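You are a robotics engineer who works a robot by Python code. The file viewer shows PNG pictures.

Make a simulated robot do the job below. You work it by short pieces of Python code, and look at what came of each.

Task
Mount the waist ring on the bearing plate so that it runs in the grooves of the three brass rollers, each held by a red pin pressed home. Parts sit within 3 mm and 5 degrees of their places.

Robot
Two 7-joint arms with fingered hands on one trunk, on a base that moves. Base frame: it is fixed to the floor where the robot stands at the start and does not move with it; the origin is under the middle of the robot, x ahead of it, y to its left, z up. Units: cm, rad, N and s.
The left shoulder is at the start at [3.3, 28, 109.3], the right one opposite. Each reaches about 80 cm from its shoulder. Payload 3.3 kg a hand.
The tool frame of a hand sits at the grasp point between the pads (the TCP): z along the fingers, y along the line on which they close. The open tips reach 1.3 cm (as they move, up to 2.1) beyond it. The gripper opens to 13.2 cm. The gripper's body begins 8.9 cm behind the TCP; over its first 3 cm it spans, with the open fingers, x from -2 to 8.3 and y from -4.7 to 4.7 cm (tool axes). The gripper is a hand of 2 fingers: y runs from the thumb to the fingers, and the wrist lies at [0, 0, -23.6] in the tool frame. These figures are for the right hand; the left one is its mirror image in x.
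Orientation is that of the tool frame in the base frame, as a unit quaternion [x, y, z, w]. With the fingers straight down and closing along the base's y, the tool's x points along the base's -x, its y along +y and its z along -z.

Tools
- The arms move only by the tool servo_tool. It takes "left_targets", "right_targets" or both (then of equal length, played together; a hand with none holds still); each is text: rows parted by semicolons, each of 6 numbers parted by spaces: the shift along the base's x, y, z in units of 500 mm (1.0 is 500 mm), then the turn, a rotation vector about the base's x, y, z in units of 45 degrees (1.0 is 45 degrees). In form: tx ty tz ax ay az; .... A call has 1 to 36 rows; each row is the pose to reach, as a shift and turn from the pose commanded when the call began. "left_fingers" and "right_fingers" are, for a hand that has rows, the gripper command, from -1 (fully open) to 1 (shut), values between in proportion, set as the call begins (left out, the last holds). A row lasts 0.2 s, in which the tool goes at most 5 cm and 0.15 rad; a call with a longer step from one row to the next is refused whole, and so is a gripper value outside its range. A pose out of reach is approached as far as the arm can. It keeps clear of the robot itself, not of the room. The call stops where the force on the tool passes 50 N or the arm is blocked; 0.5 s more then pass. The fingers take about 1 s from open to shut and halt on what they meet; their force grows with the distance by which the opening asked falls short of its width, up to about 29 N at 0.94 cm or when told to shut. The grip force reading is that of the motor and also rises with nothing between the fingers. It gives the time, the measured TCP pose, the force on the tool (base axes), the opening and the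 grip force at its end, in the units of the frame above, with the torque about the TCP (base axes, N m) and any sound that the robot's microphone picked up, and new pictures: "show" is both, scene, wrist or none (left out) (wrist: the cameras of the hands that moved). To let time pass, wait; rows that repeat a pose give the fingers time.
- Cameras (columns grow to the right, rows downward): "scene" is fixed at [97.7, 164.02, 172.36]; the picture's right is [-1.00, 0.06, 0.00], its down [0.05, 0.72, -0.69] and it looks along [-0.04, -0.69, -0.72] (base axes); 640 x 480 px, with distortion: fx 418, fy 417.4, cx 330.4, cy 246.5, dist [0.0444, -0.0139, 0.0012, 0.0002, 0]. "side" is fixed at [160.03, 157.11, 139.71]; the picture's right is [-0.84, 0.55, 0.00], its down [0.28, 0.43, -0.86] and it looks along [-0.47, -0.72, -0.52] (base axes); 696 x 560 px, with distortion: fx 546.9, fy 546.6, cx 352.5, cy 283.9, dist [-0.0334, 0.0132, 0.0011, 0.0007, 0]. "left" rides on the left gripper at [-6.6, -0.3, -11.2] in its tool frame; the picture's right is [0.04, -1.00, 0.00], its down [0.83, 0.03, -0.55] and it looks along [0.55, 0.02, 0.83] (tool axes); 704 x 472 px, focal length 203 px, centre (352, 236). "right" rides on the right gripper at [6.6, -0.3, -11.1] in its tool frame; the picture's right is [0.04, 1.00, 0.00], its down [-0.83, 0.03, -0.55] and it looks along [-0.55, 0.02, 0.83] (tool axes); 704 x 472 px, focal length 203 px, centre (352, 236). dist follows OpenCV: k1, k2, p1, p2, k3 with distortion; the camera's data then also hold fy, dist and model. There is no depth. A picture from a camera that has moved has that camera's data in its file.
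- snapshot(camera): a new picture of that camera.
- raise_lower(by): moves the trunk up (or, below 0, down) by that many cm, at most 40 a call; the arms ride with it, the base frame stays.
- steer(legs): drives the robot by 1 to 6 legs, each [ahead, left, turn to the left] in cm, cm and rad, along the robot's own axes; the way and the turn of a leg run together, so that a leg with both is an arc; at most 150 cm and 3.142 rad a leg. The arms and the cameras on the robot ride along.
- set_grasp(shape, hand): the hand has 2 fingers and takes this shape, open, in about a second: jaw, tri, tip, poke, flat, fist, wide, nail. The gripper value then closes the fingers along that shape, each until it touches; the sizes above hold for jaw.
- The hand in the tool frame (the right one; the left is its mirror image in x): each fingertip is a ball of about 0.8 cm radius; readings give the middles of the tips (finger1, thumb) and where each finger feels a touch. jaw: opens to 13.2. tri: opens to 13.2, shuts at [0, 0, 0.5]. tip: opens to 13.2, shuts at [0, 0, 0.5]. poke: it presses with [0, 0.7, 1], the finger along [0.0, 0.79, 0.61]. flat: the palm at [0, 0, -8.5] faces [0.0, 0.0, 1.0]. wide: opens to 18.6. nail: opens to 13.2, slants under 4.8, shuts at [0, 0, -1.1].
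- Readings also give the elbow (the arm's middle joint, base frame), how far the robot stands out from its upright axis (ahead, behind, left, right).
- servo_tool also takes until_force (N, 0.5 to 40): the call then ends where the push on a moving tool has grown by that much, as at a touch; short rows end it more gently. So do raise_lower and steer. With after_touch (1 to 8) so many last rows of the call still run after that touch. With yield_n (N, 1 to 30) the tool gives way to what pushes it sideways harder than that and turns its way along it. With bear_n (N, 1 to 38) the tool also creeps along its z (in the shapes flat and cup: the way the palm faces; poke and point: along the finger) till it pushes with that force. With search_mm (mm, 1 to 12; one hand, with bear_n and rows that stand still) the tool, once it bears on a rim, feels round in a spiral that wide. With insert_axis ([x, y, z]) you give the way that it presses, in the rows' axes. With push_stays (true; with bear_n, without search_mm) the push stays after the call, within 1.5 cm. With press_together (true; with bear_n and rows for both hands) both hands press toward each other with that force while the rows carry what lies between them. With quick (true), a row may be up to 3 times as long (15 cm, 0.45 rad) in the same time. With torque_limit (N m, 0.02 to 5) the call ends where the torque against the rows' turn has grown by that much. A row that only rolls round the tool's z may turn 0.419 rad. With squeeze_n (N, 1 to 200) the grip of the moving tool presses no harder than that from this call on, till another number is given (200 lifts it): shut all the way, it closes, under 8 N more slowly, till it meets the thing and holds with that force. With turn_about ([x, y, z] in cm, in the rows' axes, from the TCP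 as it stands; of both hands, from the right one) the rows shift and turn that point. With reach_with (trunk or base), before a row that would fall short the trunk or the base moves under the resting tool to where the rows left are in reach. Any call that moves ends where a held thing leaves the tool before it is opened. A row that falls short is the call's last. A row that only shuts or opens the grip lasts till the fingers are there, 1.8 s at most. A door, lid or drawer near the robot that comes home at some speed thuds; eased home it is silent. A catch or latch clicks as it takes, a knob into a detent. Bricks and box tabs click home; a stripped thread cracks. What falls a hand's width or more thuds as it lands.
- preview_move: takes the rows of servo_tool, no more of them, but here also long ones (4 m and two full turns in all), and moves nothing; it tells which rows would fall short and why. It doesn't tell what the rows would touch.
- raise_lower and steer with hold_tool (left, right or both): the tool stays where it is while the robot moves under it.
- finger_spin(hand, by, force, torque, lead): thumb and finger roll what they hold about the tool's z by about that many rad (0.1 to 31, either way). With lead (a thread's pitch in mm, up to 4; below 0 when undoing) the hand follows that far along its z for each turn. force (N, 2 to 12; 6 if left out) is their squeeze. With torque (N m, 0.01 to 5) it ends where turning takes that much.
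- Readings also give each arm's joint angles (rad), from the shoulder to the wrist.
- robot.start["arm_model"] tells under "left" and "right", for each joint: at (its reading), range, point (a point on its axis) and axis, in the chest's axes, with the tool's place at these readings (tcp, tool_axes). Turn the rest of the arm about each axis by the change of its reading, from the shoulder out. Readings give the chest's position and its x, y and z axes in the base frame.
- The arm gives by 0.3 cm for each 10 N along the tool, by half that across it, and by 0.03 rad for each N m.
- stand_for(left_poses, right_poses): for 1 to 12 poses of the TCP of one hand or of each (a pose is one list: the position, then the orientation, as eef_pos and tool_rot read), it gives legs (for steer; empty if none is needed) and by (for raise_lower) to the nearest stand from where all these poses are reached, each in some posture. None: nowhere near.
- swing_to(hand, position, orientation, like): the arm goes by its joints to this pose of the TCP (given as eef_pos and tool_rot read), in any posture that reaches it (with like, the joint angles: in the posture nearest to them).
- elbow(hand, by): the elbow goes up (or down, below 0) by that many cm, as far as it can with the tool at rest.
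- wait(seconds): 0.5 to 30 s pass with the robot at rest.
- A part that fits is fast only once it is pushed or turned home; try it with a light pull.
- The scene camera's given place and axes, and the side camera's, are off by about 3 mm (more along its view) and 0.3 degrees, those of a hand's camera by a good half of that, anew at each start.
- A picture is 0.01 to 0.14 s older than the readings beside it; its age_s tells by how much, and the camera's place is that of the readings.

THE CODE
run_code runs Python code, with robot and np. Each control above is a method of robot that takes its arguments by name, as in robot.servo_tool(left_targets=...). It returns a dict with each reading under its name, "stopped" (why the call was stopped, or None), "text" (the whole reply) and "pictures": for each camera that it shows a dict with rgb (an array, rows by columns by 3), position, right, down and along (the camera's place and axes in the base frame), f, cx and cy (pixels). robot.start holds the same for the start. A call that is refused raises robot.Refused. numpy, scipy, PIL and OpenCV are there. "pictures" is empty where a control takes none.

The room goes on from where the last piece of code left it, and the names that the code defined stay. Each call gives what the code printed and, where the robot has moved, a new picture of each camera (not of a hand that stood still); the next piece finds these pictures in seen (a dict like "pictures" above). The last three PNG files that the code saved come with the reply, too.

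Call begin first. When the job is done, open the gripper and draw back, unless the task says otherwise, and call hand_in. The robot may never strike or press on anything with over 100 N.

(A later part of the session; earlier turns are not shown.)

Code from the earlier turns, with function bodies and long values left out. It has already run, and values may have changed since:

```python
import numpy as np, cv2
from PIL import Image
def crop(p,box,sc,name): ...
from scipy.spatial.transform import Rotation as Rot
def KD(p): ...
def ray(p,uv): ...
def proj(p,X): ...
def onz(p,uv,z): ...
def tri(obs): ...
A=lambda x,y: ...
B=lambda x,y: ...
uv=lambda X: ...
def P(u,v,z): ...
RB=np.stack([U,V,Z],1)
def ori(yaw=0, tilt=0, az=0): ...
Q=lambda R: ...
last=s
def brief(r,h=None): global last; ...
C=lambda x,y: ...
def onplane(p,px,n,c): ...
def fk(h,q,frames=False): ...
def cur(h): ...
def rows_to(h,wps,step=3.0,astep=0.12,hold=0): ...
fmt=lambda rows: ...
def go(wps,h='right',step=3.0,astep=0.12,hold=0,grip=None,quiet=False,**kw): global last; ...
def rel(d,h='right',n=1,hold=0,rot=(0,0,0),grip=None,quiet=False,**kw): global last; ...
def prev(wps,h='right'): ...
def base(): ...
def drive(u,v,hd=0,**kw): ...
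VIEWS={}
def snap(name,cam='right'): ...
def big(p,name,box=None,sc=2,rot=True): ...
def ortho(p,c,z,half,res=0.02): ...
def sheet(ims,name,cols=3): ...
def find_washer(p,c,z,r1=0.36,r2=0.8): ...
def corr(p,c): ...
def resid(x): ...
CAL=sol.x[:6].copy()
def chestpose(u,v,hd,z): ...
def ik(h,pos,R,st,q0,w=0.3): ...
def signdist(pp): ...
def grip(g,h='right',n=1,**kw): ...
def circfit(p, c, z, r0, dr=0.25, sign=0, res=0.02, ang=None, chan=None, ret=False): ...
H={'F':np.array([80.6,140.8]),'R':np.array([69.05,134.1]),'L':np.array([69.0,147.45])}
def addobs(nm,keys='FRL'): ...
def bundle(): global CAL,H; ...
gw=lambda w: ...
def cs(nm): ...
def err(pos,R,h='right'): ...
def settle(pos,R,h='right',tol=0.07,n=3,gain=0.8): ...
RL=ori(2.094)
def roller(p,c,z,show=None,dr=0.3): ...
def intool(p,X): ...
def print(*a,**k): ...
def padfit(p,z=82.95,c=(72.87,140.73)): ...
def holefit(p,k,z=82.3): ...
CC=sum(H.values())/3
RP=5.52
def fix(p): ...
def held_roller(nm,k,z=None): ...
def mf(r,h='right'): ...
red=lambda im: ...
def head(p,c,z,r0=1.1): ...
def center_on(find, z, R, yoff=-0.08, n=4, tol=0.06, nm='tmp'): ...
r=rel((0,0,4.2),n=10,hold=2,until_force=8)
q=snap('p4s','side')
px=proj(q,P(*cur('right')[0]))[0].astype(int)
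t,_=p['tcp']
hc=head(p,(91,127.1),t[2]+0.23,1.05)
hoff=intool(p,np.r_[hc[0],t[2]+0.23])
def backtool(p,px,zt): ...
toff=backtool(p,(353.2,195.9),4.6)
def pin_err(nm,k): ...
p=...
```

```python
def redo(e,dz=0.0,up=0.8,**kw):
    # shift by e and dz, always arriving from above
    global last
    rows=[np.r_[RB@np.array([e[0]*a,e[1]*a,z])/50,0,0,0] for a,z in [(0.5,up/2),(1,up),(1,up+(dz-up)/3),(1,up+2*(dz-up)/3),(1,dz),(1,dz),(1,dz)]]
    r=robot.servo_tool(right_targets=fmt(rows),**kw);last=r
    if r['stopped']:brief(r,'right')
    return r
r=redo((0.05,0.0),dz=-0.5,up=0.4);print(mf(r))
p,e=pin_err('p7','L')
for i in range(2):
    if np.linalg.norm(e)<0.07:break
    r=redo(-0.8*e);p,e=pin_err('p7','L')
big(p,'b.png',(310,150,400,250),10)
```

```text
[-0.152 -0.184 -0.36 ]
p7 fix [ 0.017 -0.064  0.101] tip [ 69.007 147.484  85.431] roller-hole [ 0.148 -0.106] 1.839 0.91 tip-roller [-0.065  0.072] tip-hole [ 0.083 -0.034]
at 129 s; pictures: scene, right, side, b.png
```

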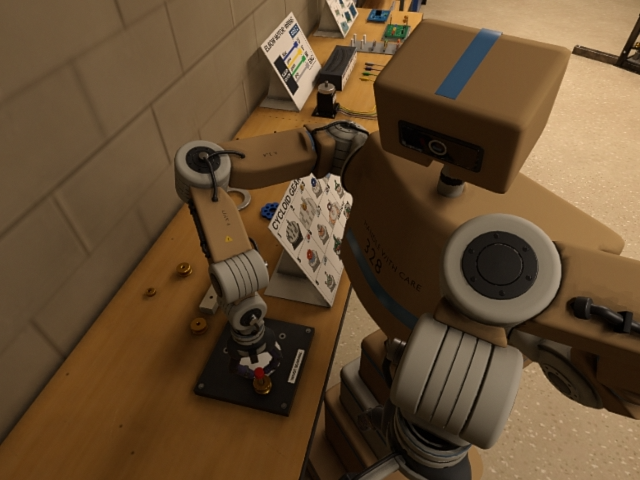

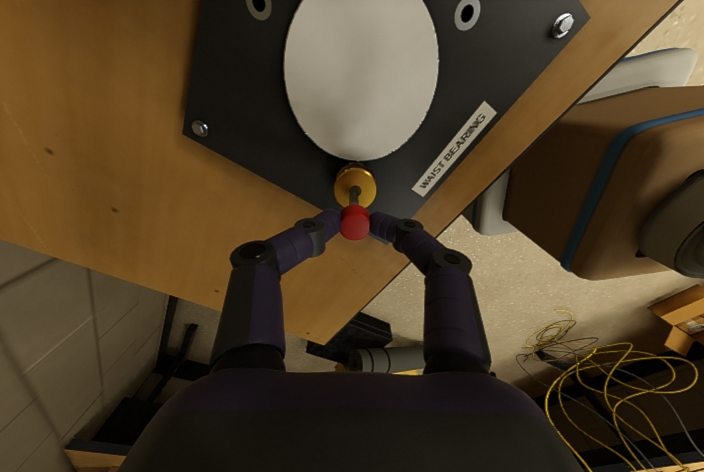

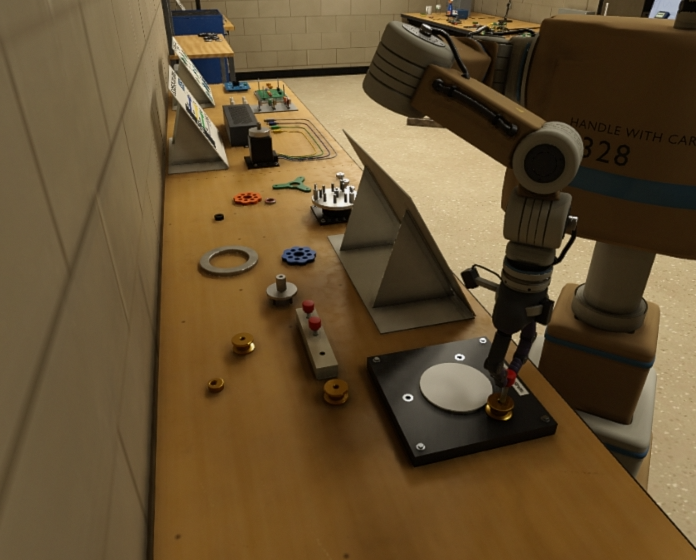

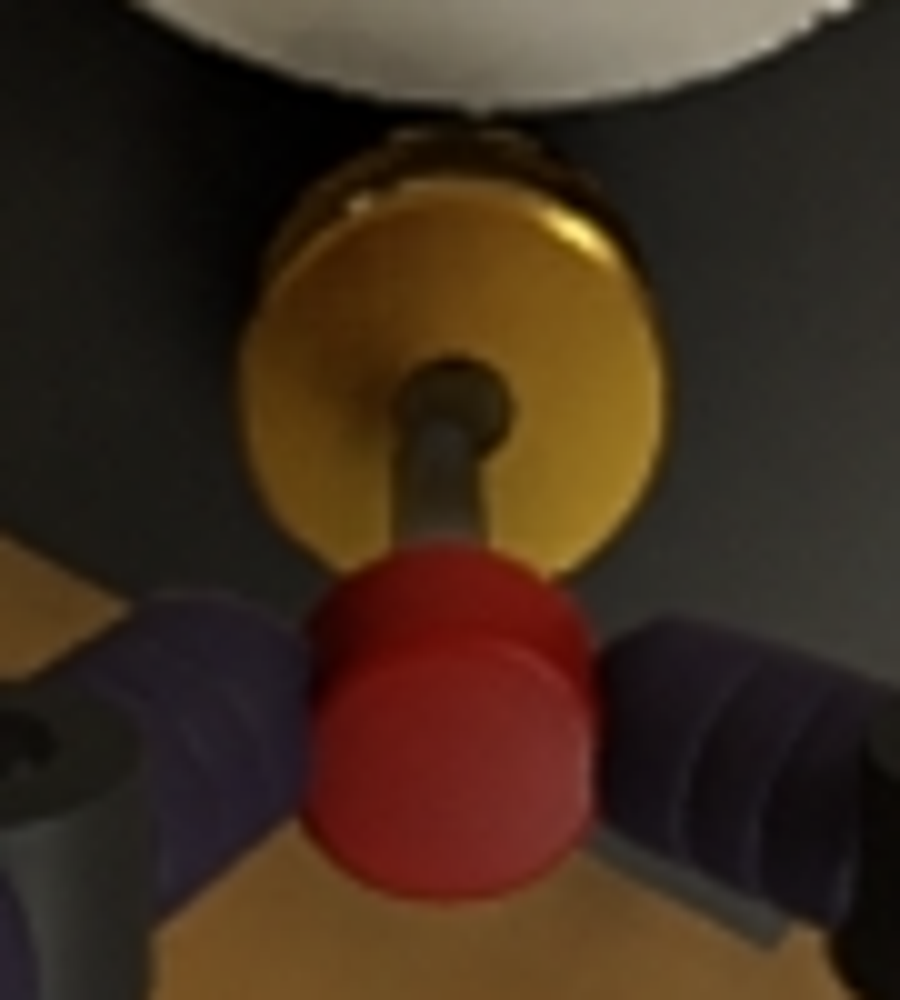

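```python
Ts=[];Rs=[]
for nm,p in VIEWS.items():
    if 'tcp' in p:
        t,R=p['tcp'];M=np.stack([p['right'],p['down'],p['along']],1)
        Ts.append(R.T@(p['position']-RB@t));Rs.append(Rot.from_matrix(R.T@M).as_rotvec())
TC=np.median(Ts,0);RC=Rot.from_rotvec(np.median(Rs,0)).as_matrix();print(TC,np.std(Ts,0),np.std(Rs,0))
def tcp_of(p):
    M=np.stack([p['right'],p['down'],p['along']],1);R=Rot.from_matrix(M@RC.T).as_matrix();return uv(p['position']-R@TC),R
def snap(name,cam='right'):
    r=robot.snapshot(camera=cam);p=dict(r['pictures'][cam]);VIEWS[name]=p
    if cam=='right':p['tcp']=tcp_of(p)
    return p
for nm,p in VIEWS.items():
    if 'tcp' in p:p['tcp']=tcp_of(p)
toff=backtool(corr(VIEWS['p5'],CAL),(353.2,195.9),4.6);print(toff)
p=corr(VIEWS['p4'],CAL);t,_=p['tcp'];hc=head(p,(91,127.1),t[2]+0.23,1.05);print(intool(p,np.r_[hc[0],t[2]+0.23]))
p,e=pin_err('p7','L')
for i in range(2):
    if np.linalg.norm(e)<0.07:break
    r=redo(-0.8*e);p,e=pin_err('p7','L')
big(p,'b.png',(310,150,400,250),10)
```

```text
[  6.591  -0.28  -11.211] [0.081 0.099 0.066] [0.002 0.001 0.002]
[0.186 0.091 4.6  ]
[ 0.044  0.143 -0.231]
p7 fix [ 0.017 -0.065  0.101] tip [ 69.136 147.575  85.406] roller-hole [ 0.147 -0.105] 1.839 0.91 tip-roller [0.065 0.162] tip-hole [0.212 0.057]
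p7 fix [ 0.104 -0.017 -0.006] tip [ 68.943 147.33   85.333] roller-hole [ 0.174 -0.114] 1.852 0.91 tip-roller [-0.154 -0.075] tip-hole [ 0.02  -0.189]
p7 fix [-0.001 -0.02   0.058] tip [ 69.104 147.507  85.319] roller-hole [ 0.154 -0.11 ] 1.834 0.9 tip-roller [0.027 0.099] tip-hole [ 0.181 -0.011]
at 132 s; pictures: scene, side, b.png
```

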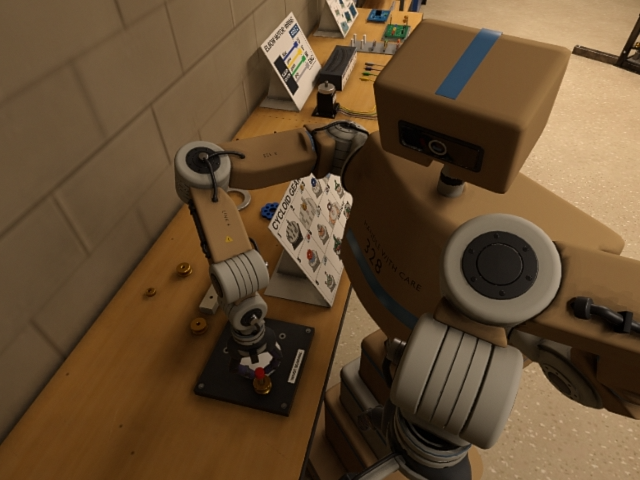

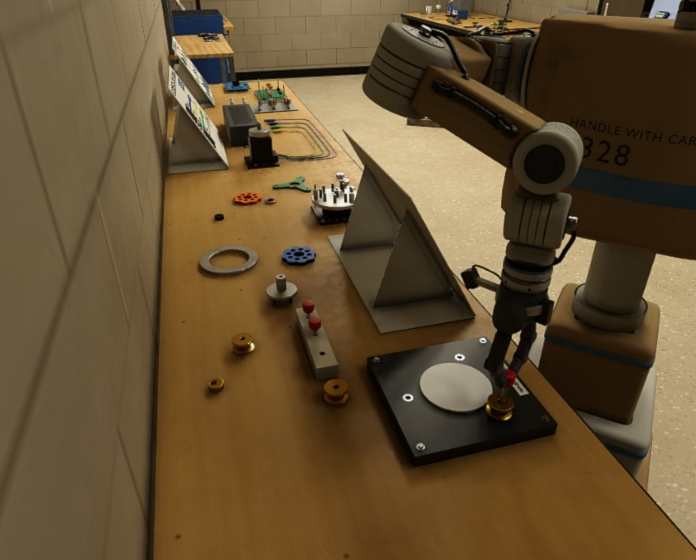

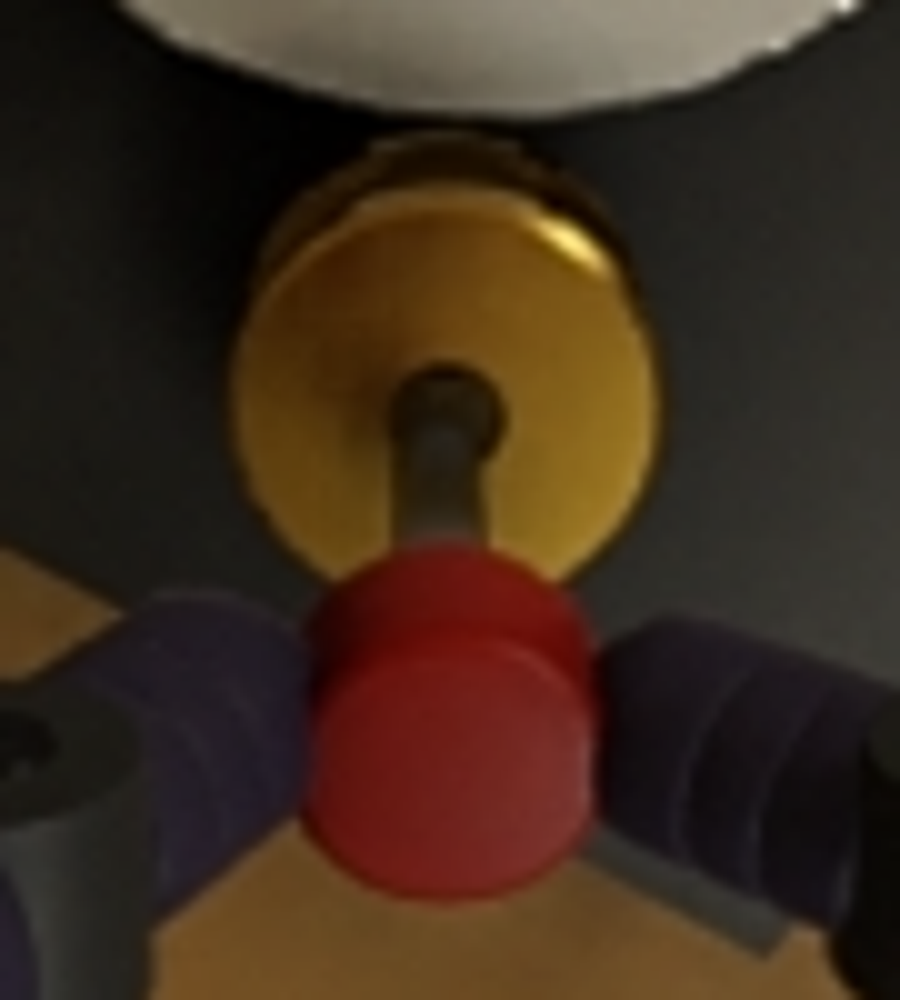

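```python
r=rel((-0.03,0,-2.2),n=11,hold=2,until_force=4);print(mf(r))
p,e=pin_err('p8','L');big(p,'b.png',(310,150,400,250),10)
```

```text
t=132.9 stopped=stopped in row 3 (right hand): the force on the tool changed by as much as was asked; the commanded pose now lies on the row's line, as far along as the tool got base(uv)=[ 37.266 130.296] hd=0.799 chest=[ 37.681 130.71  124.02 ]
 right: [ 69.002 147.529  89.92 ] F=[-0.191 -0.06   0.4  ] M=[-0.01  -0.003  0.06 ] w=1.81 g=17.8 q=[1.752, 0.129, -1.951, 1.78, -1.185, 0.082, 0.339] elb=[ 80.195 132.103 127.95 ]
None
p8 fix [-0.01  -0.057 -0.056] tip [ 69.051 147.39   85.282] roller-hole [ 0.149 -0.116] 1.836 0.86 tip-roller [-0.02  -0.012] tip-hole [ 0.128 -0.128]
at 133 s; pictures: scene, side, b.png
```

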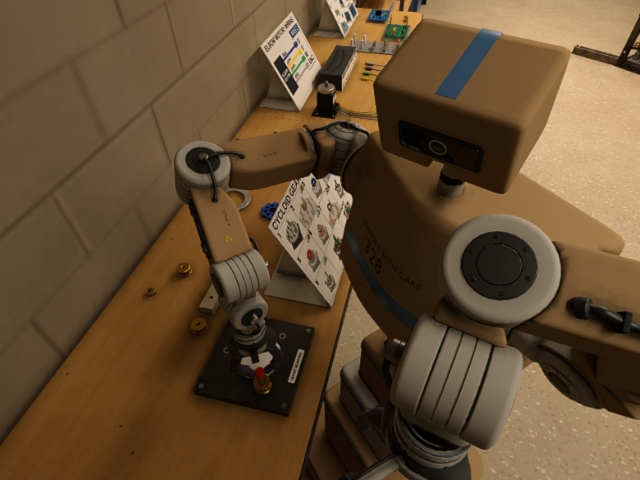

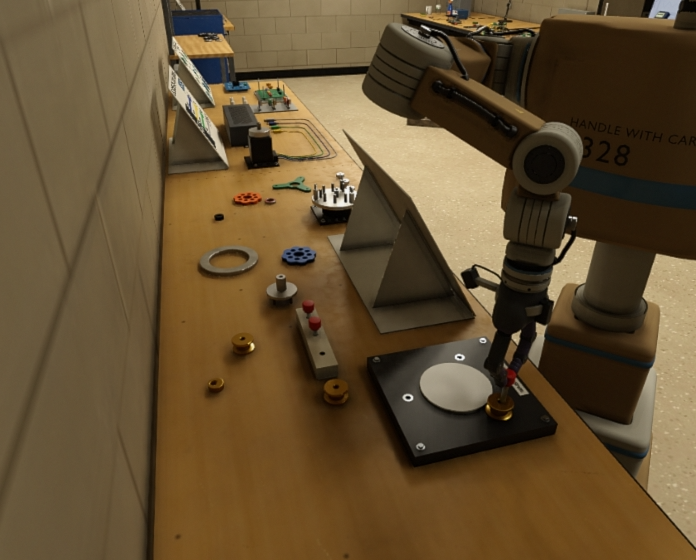

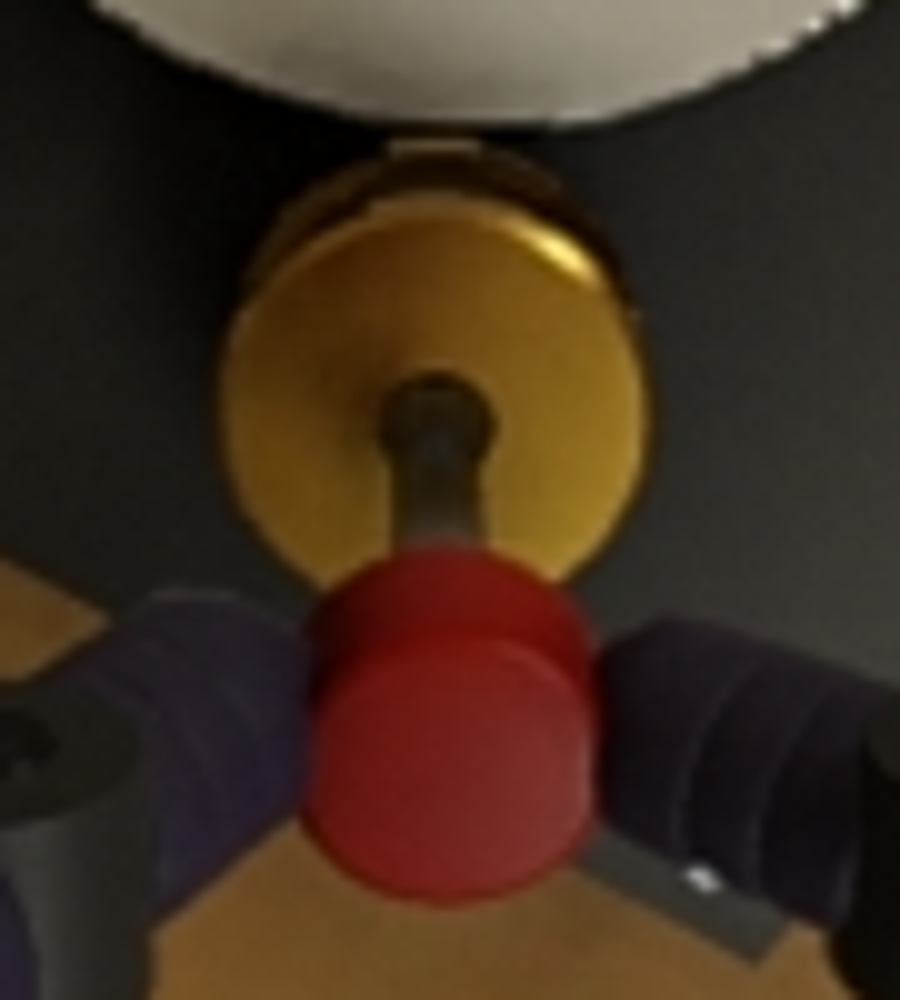

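```python
q=snap('p8s','side');px=proj(q,P(*H['L'],85.5))[0].astype(int);big(q,'c.png',(px[0]-35,px[1]-45,px[0]+35,px[1]+25),12)
print(proj(q,P(69.0,147.45,84.5))[0]-px+[35,45],proj(q,P(69.0,147.45,85.5))[0]-px+[35,45])
for i in range(3):
    r=rel((0,0,-0.1),hold=3);print(mf(r))
    if mf(r)[2]>3:break
p,e=pin_err('p8','L');big(p,'b.png',(310,150,400,250),10)
```

```text
[33.829 50.567] [34.835 45.378]
t=133.7 stopped=None base(uv)=[ 37.266 130.296] hd=0.799 chest=[ 37.662 130.704 124.02 ]
 right: [ 68.964 147.549  89.9  ] F=[1.33  0.103 2.9  ] M=[-0.009  0.029  0.   ] w=1.81 g=18.1 q=[1.751, 0.127, -1.951, 1.778, -1.185, 0.08, 0.339] elb=[ 80.195 132.103 127.95 ]
[0.476 0.086 3.47 ]
p8 fix [-0.014 -0.06  -0.062] tip [ 69.014 147.411  85.257] roller-hole [ 0.156 -0.128] 1.841 0.91 tip-roller [-0.066  0.021] tip-hole [ 0.091 -0.107]
at 134 s; pictures: scene, side, c.png, b.png
```

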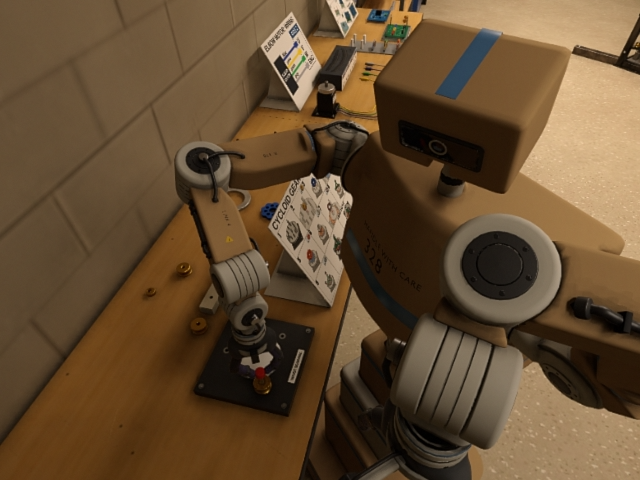

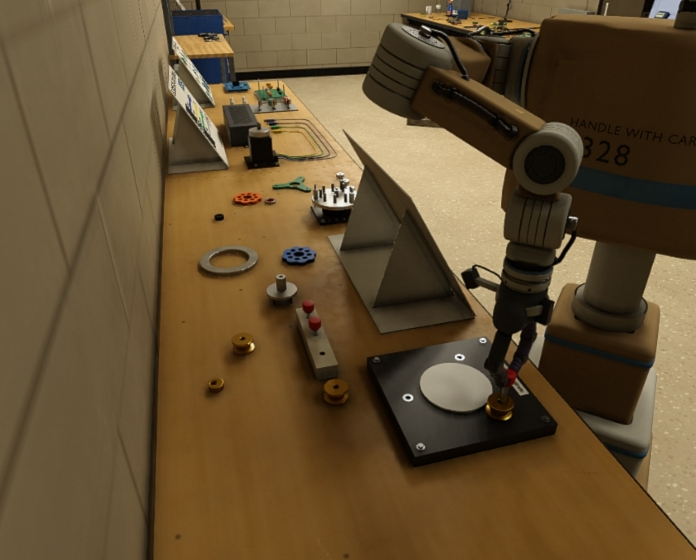

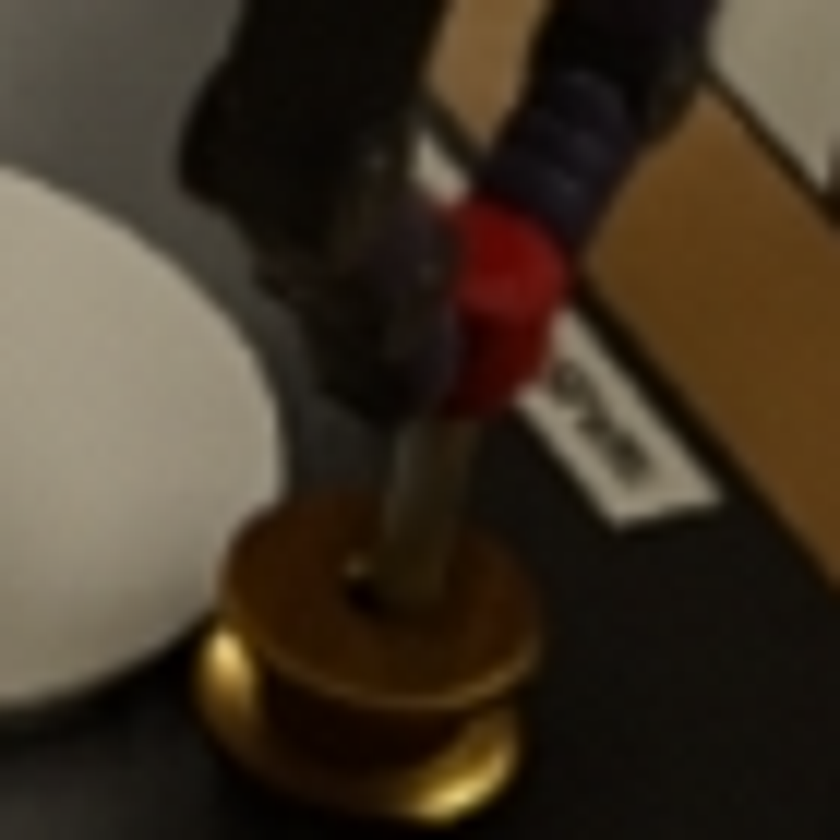

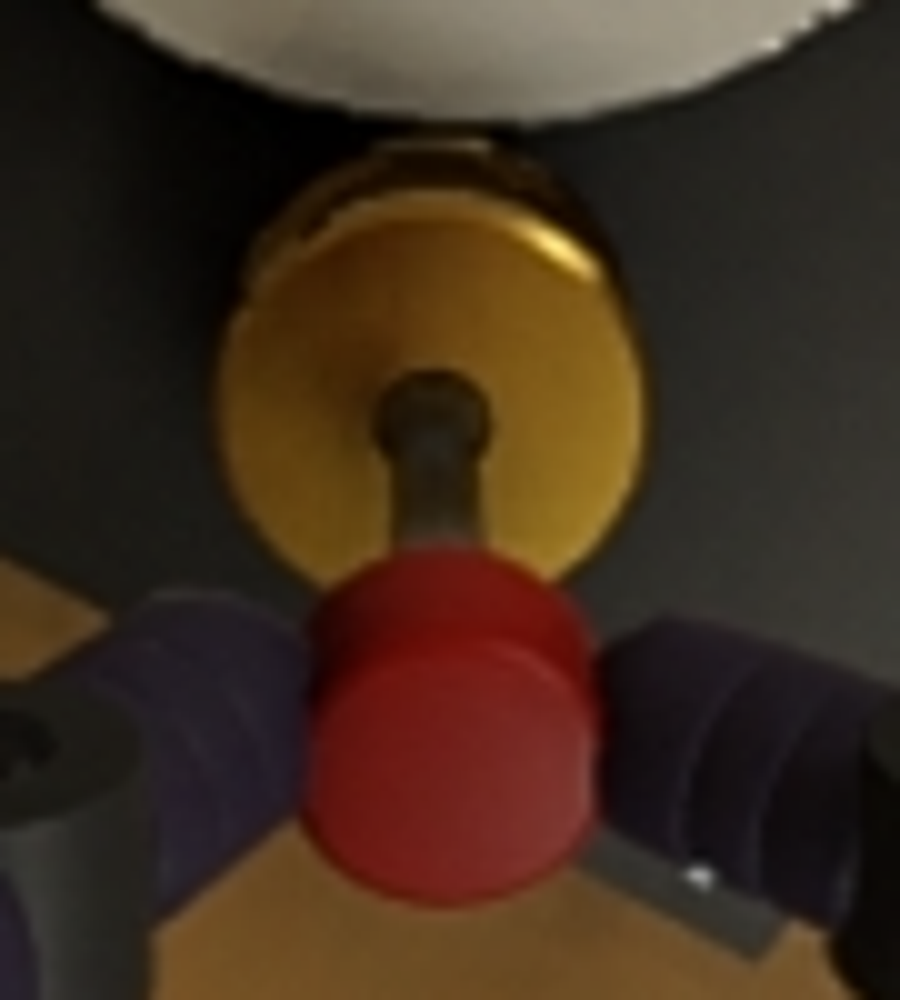

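```python
toff=backtool(corr(VIEWS['p5'],CAL),(353.2,195.9),5.3);print(toff)
def sidecrop(X,name,sc=12):
    q=snap('side_tmp','side');px=proj(q,P(*X))[0].astype(int);big(q,name,(px[0]-35,px[1]-45,px[0]+35,px[1]+25),sc)
rel((0,0,0.35),n=2,hold=1,quiet=True)
p,e=pin_err('p8','L')
for i in range(3):
    r=redo(-(0.85 if i==0 else 0.6)*e,up=0.5);p,e=pin_err('p7','L')
    if np.linalg.norm(e)<0.08:break
big(p,'b.png',(310,150,400,250),10);sidecrop((*H['L'],85.5),'c.png')
```

```text
[-0.101  0.108  5.3  ]
p8 fix [ 0.016 -0.044  0.015] tip [ 68.798 147.683  84.877] roller-hole [ 0.181 -0.123] 1.851 0.95 tip-roller [-0.306  0.288] tip-hole [-0.125  0.165]
p7 fix [ 0.054 -0.062  0.129] tip [ 68.972 147.533  84.75 ] roller-hole [ 0.159 -0.107] 1.843 0.9 tip-roller [-0.111  0.122] tip-hole [0.048 0.015]
at 136 s; pictures: scene, side, b.png, c.png
```

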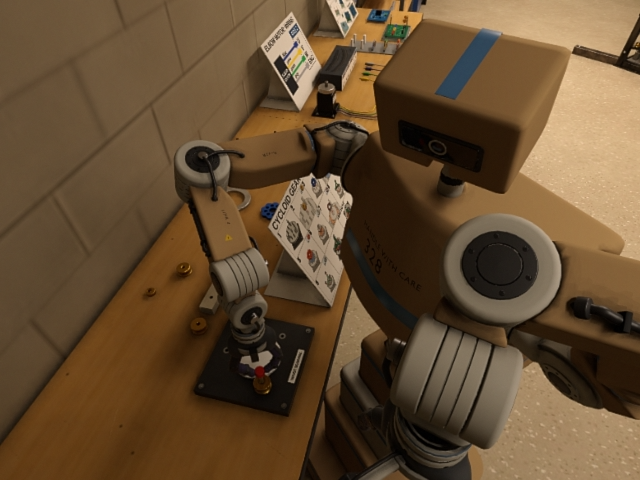

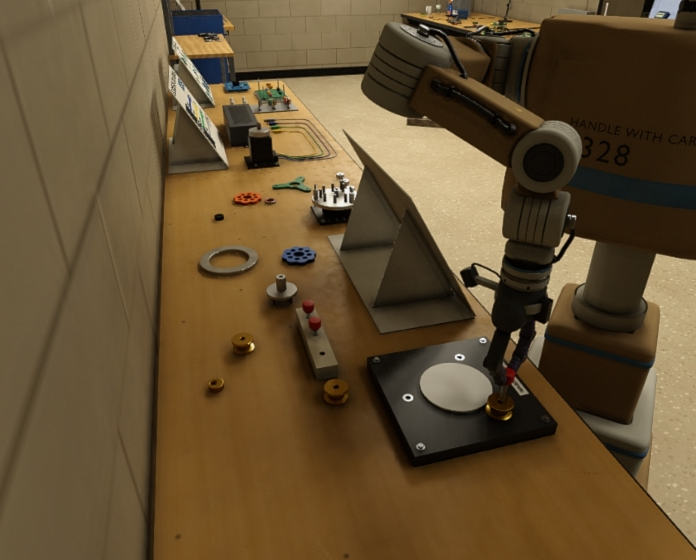

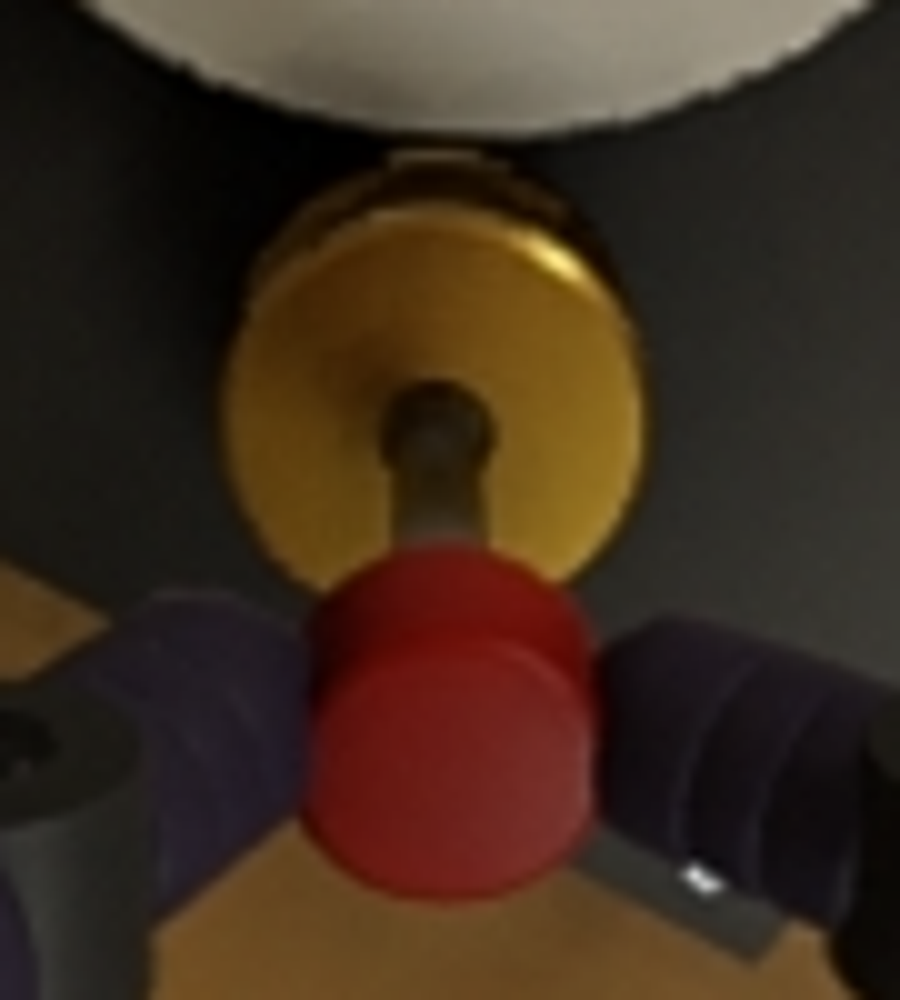

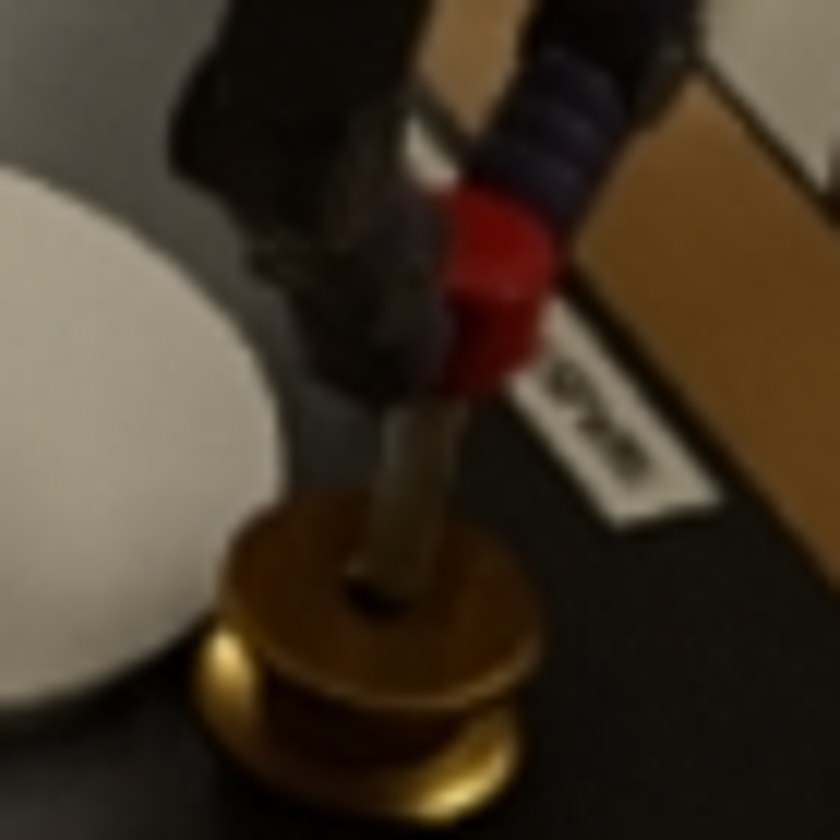

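```python
r=redo((0.07,-0.09),up=0.4);p,e=pin_err('p7','L')
r=rel((0,0,-2.0),n=10,hold=2,until_force=4);print(mf(r))
p,e=pin_err('p8','L');big(p,'b.png',(310,150,400,250),10);sidecrop((*H['L'],85.5),'c.png')
```

```text
p7 fix [ 0.034  0.044 -0.008] tip [ 69.096 147.417  84.69 ] roller-hole [ 0.151 -0.103] 1.836 0.86 tip-roller [0.021 0.001] tip-hole [ 0.173 -0.102]
t=140.0 stopped=None base(uv)=[ 37.266 130.296] hd=0.799 chest=[ 37.678 130.719 124.02 ]
 right: [ 69.013 147.26   88.02 ] F=[0.382 0.12  0.5  ] M=[0. 0. 0.] w=1.73 g=18.0 q=[1.709, 0.131, -1.972, 1.765, -1.169, 0.04, 0.321] elb=[ 79.981 132.183 126.66 ]
[ 0.436 -0.02   0.19 ]
p8 fix [ 0.105 -0.027  0.059] tip [ 69.03  147.388  82.831] roller-hole [ 0.22  -0.072] 1.861 0.64 tip-roller [-0.113 -0.058] tip-hole [ 0.106 -0.13 ]
at 140 s; pictures: scene, right, side, b.png, c.png
```

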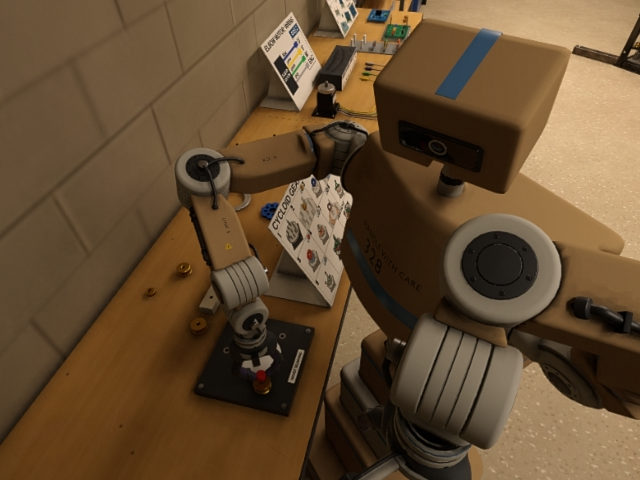

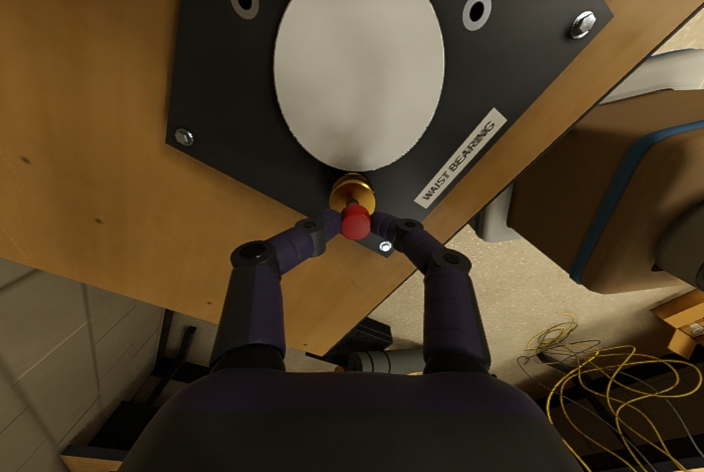

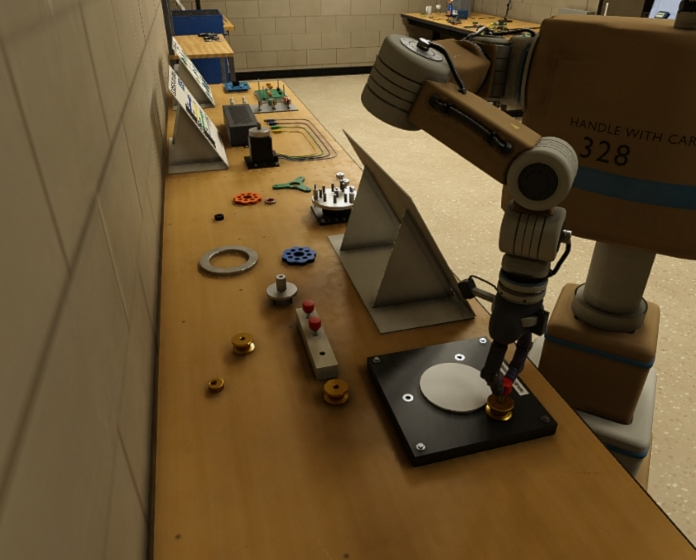

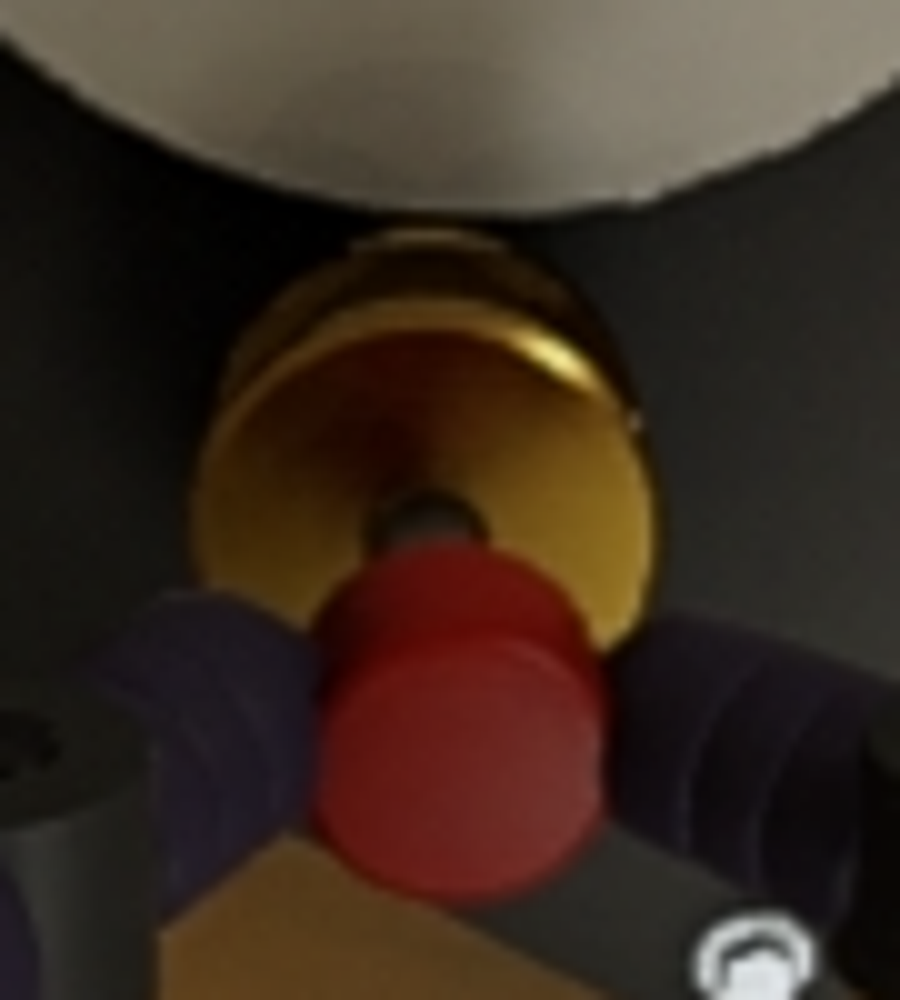

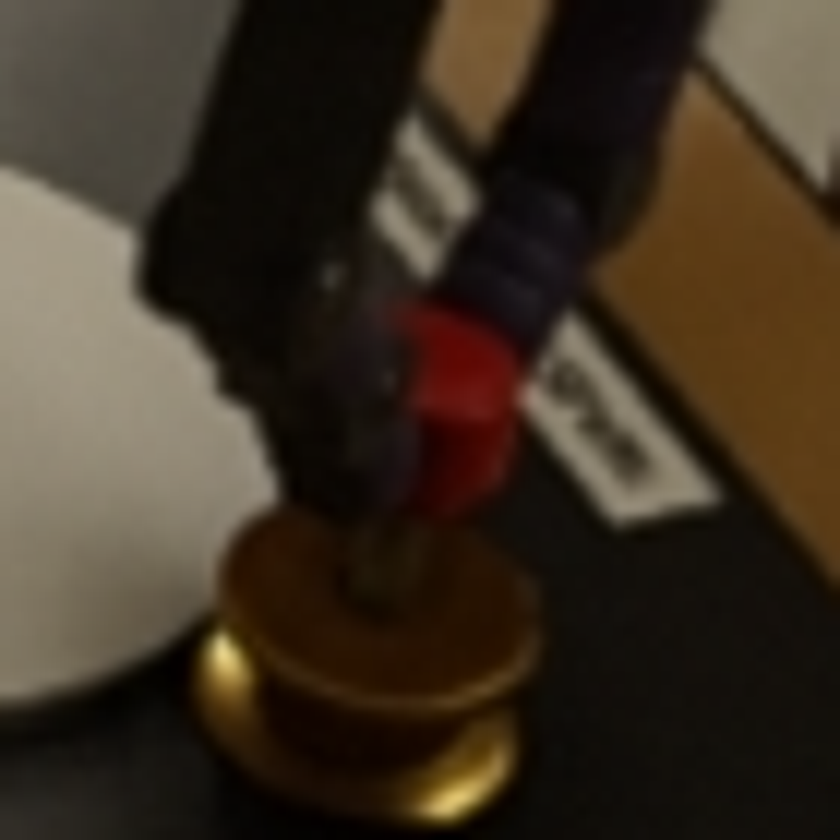

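```python
r=rel((-0.08,0.09,-0.15),n=2,hold=2);print(mf(r))
p,e=pin_err('p8','L')
r=rel((0,0,-1.8),n=12,hold=2,until_force=5);print(mf(r))
r=robot.wait(seconds=0.5);brief(r,'right');print(mf(r))
p,e=pin_err('p9','L');big(p,'b.png',(310,150,400,250),10);sidecrop((*H['L'],85.5),'c.png')
```

```text
t=140.9 stopped=None base(uv)=[ 37.266 130.296] hd=0.799 chest=[ 37.672 130.707 124.02 ]
 right: [ 69.083 147.303  88.03 ] F=[-1.18 -0.58 -0.2 ] M=[-0.025  0.045 -0.02 ] w=1.75 g=17.7 q=[1.707, 0.127, -1.974, 1.756, -1.168, 0.044, 0.316] elb=[ 80.094 132.155 126.58 ]
[-0.052 -0.236 -0.16 ]
p8 fix [-0.041  0.055  0.08 ] tip [ 69.023 147.494  82.796] roller-hole [ 0.233 -0.129] 1.856 0.71 tip-roller [-0.133  0.105] tip-hole [ 0.1   -0.024]
t=142.6 stopped=stopped in row 6 (right hand): the force on the tool changed by as much as was asked; the commanded pose now lies on the row's line, as far along as the tool got base(uv)=[ 37.266 130.296] hd=0.799 chest=[ 37.672 130.707 124.02 ]
 right: [ 69.102 147.477  87.56 ] F=[ 0.651 -0.739  0.9  ] M=[-0.003  0.01  -0.01 ] w=1.8 g=18.6 q=[1.695, 0.124, -1.979, 1.745, -1.162, 0.035, 0.309] elb=[ 79.937 132.19  126.48 ]
None
t=143.1 stopped=None base(uv)=[ 37.266 130.296] hd=0.799 chest=[ 37.672 130.707 124.02 ]
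 right: [ 69.105 147.468  87.56 ] F=[-0.692  0.202  2.   ] M=[ 0.    0.   -0.02] w=1.8 g=17.9 q=[1.695, 0.124, -1.979, 1.745, -1.162, 0.035, 0.309] elb=[ 79.937 132.19  126.48 ]
[ 0.208 -0.029  1.46 ]
p9 fix [-0.     0.056  0.056] tip [ 69.026 147.53   82.28 ] roller-hole [0.14  0.092] 1.888 0.5 tip-roller [-0.038 -0.08 ] tip-hole [0.102 0.012]
at 143 s; pictures: scene, right, side, b.png, c.png
```

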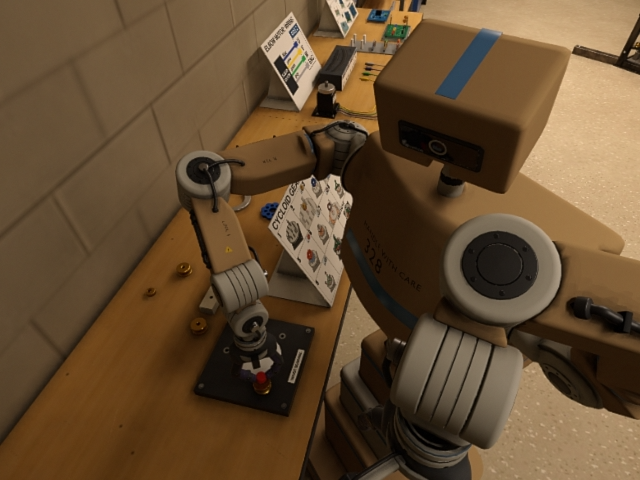

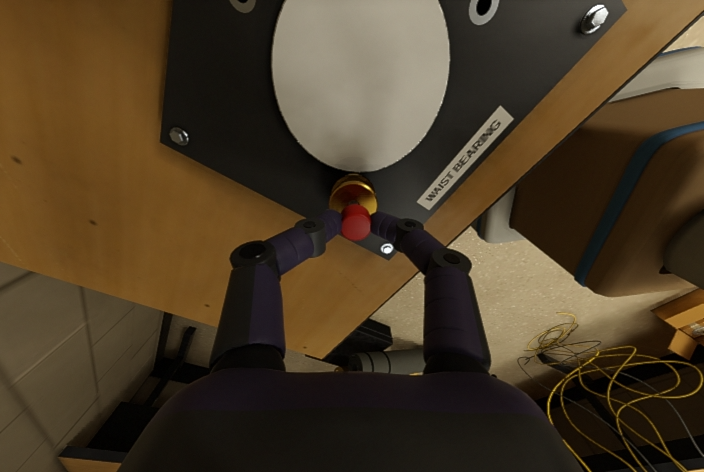

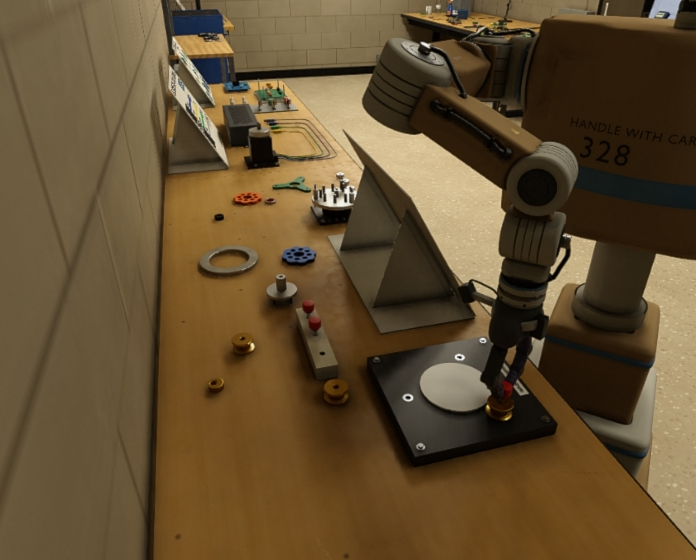

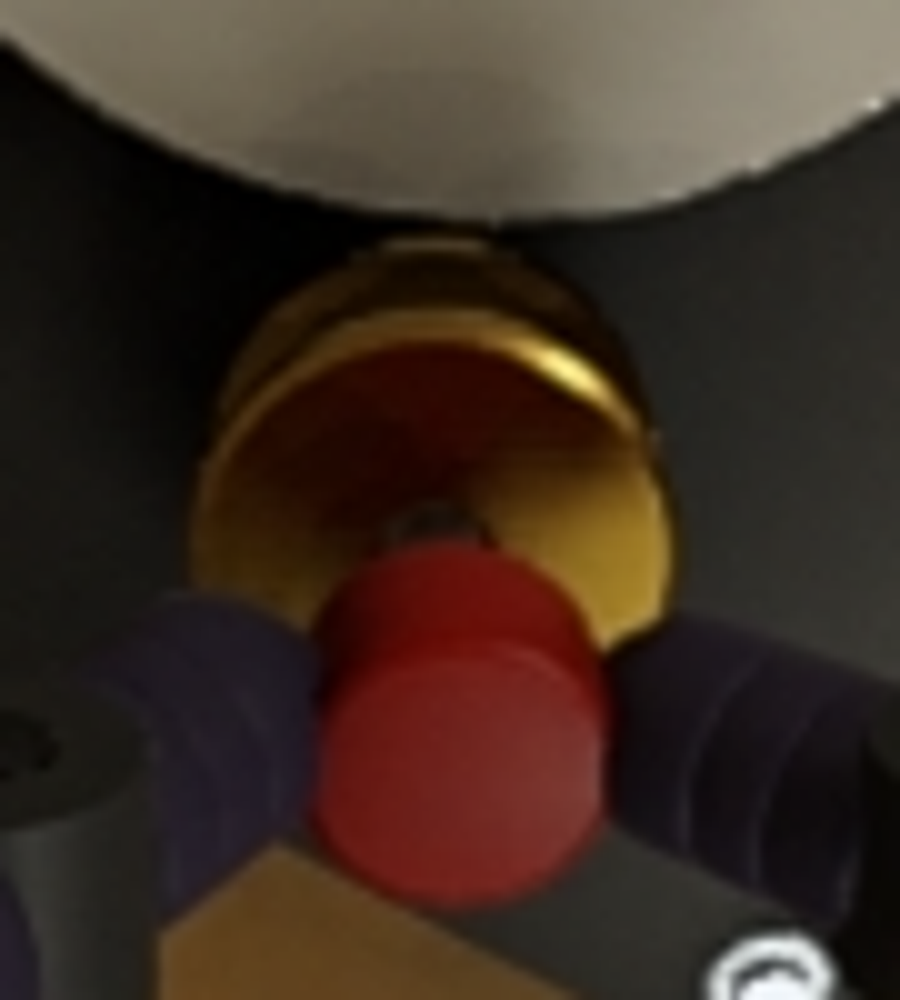

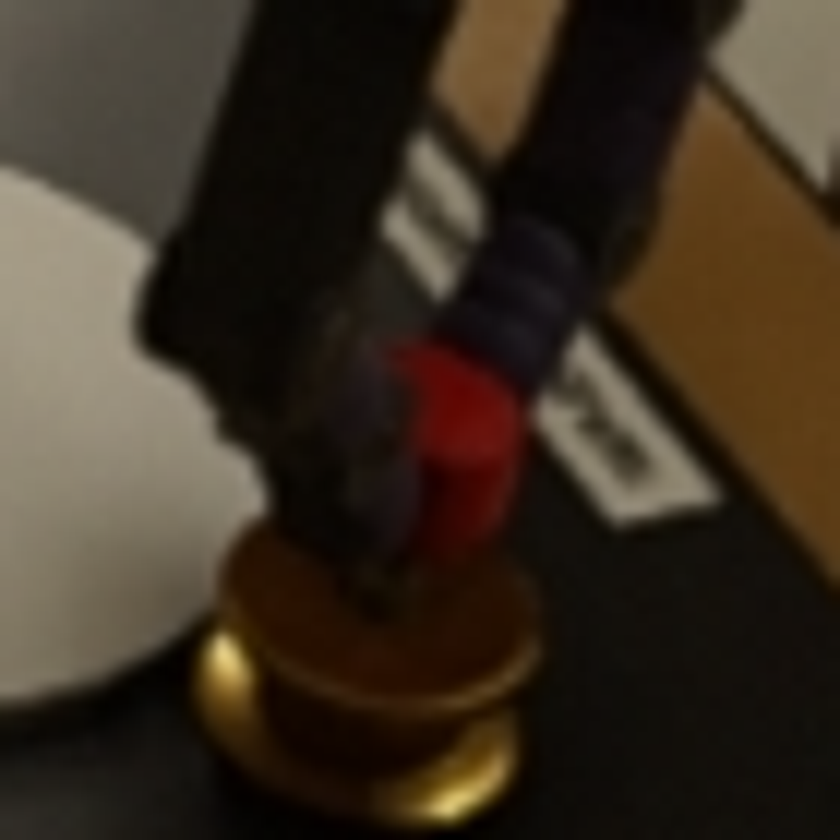

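```python
def overlay(p,circles,box,sc,name,gain=1.0):
    im=np.array(Image.fromarray(np.clip(p['rgb']*gain,0,255).astype(np.uint8)).crop(box).resize(((box[2]-box[0])*sc,(box[3]-box[1])*sc),Image.BICUBIC))
    for (c,z,r,col) in circles:
        a=np.radians(np.arange(0,360,8));px=proj(p,np.array([P(c[0]+r*np.cos(t),c[1]+r*np.sin(t),z) for t in a]))
        for x in (px-box[:2]+0.5)*sc:cv2.circle(im,(int(x[0]),int(x[1])),2,col,-1)
    Image.fromarray(im).save(name)
def rollov(p,k,name,box=(310,150,400,250)):
    overlay(p,[(H[k],84.45,1.86,(0,255,0)),(H[k],82.5,1.86,(0,255,255)),(H[k],84.5,0.52,(255,255,255)),(CC,82.95,RP,(255,0,255))],box,10,name,1.5)
rollov(p,'L','a.png')
rollov(fix(corr(VIEWS['a8'],CAL)),'L','b.png',(310,170,400,270))
```

```text
at 143 s; pictures: a.png, b.png
```

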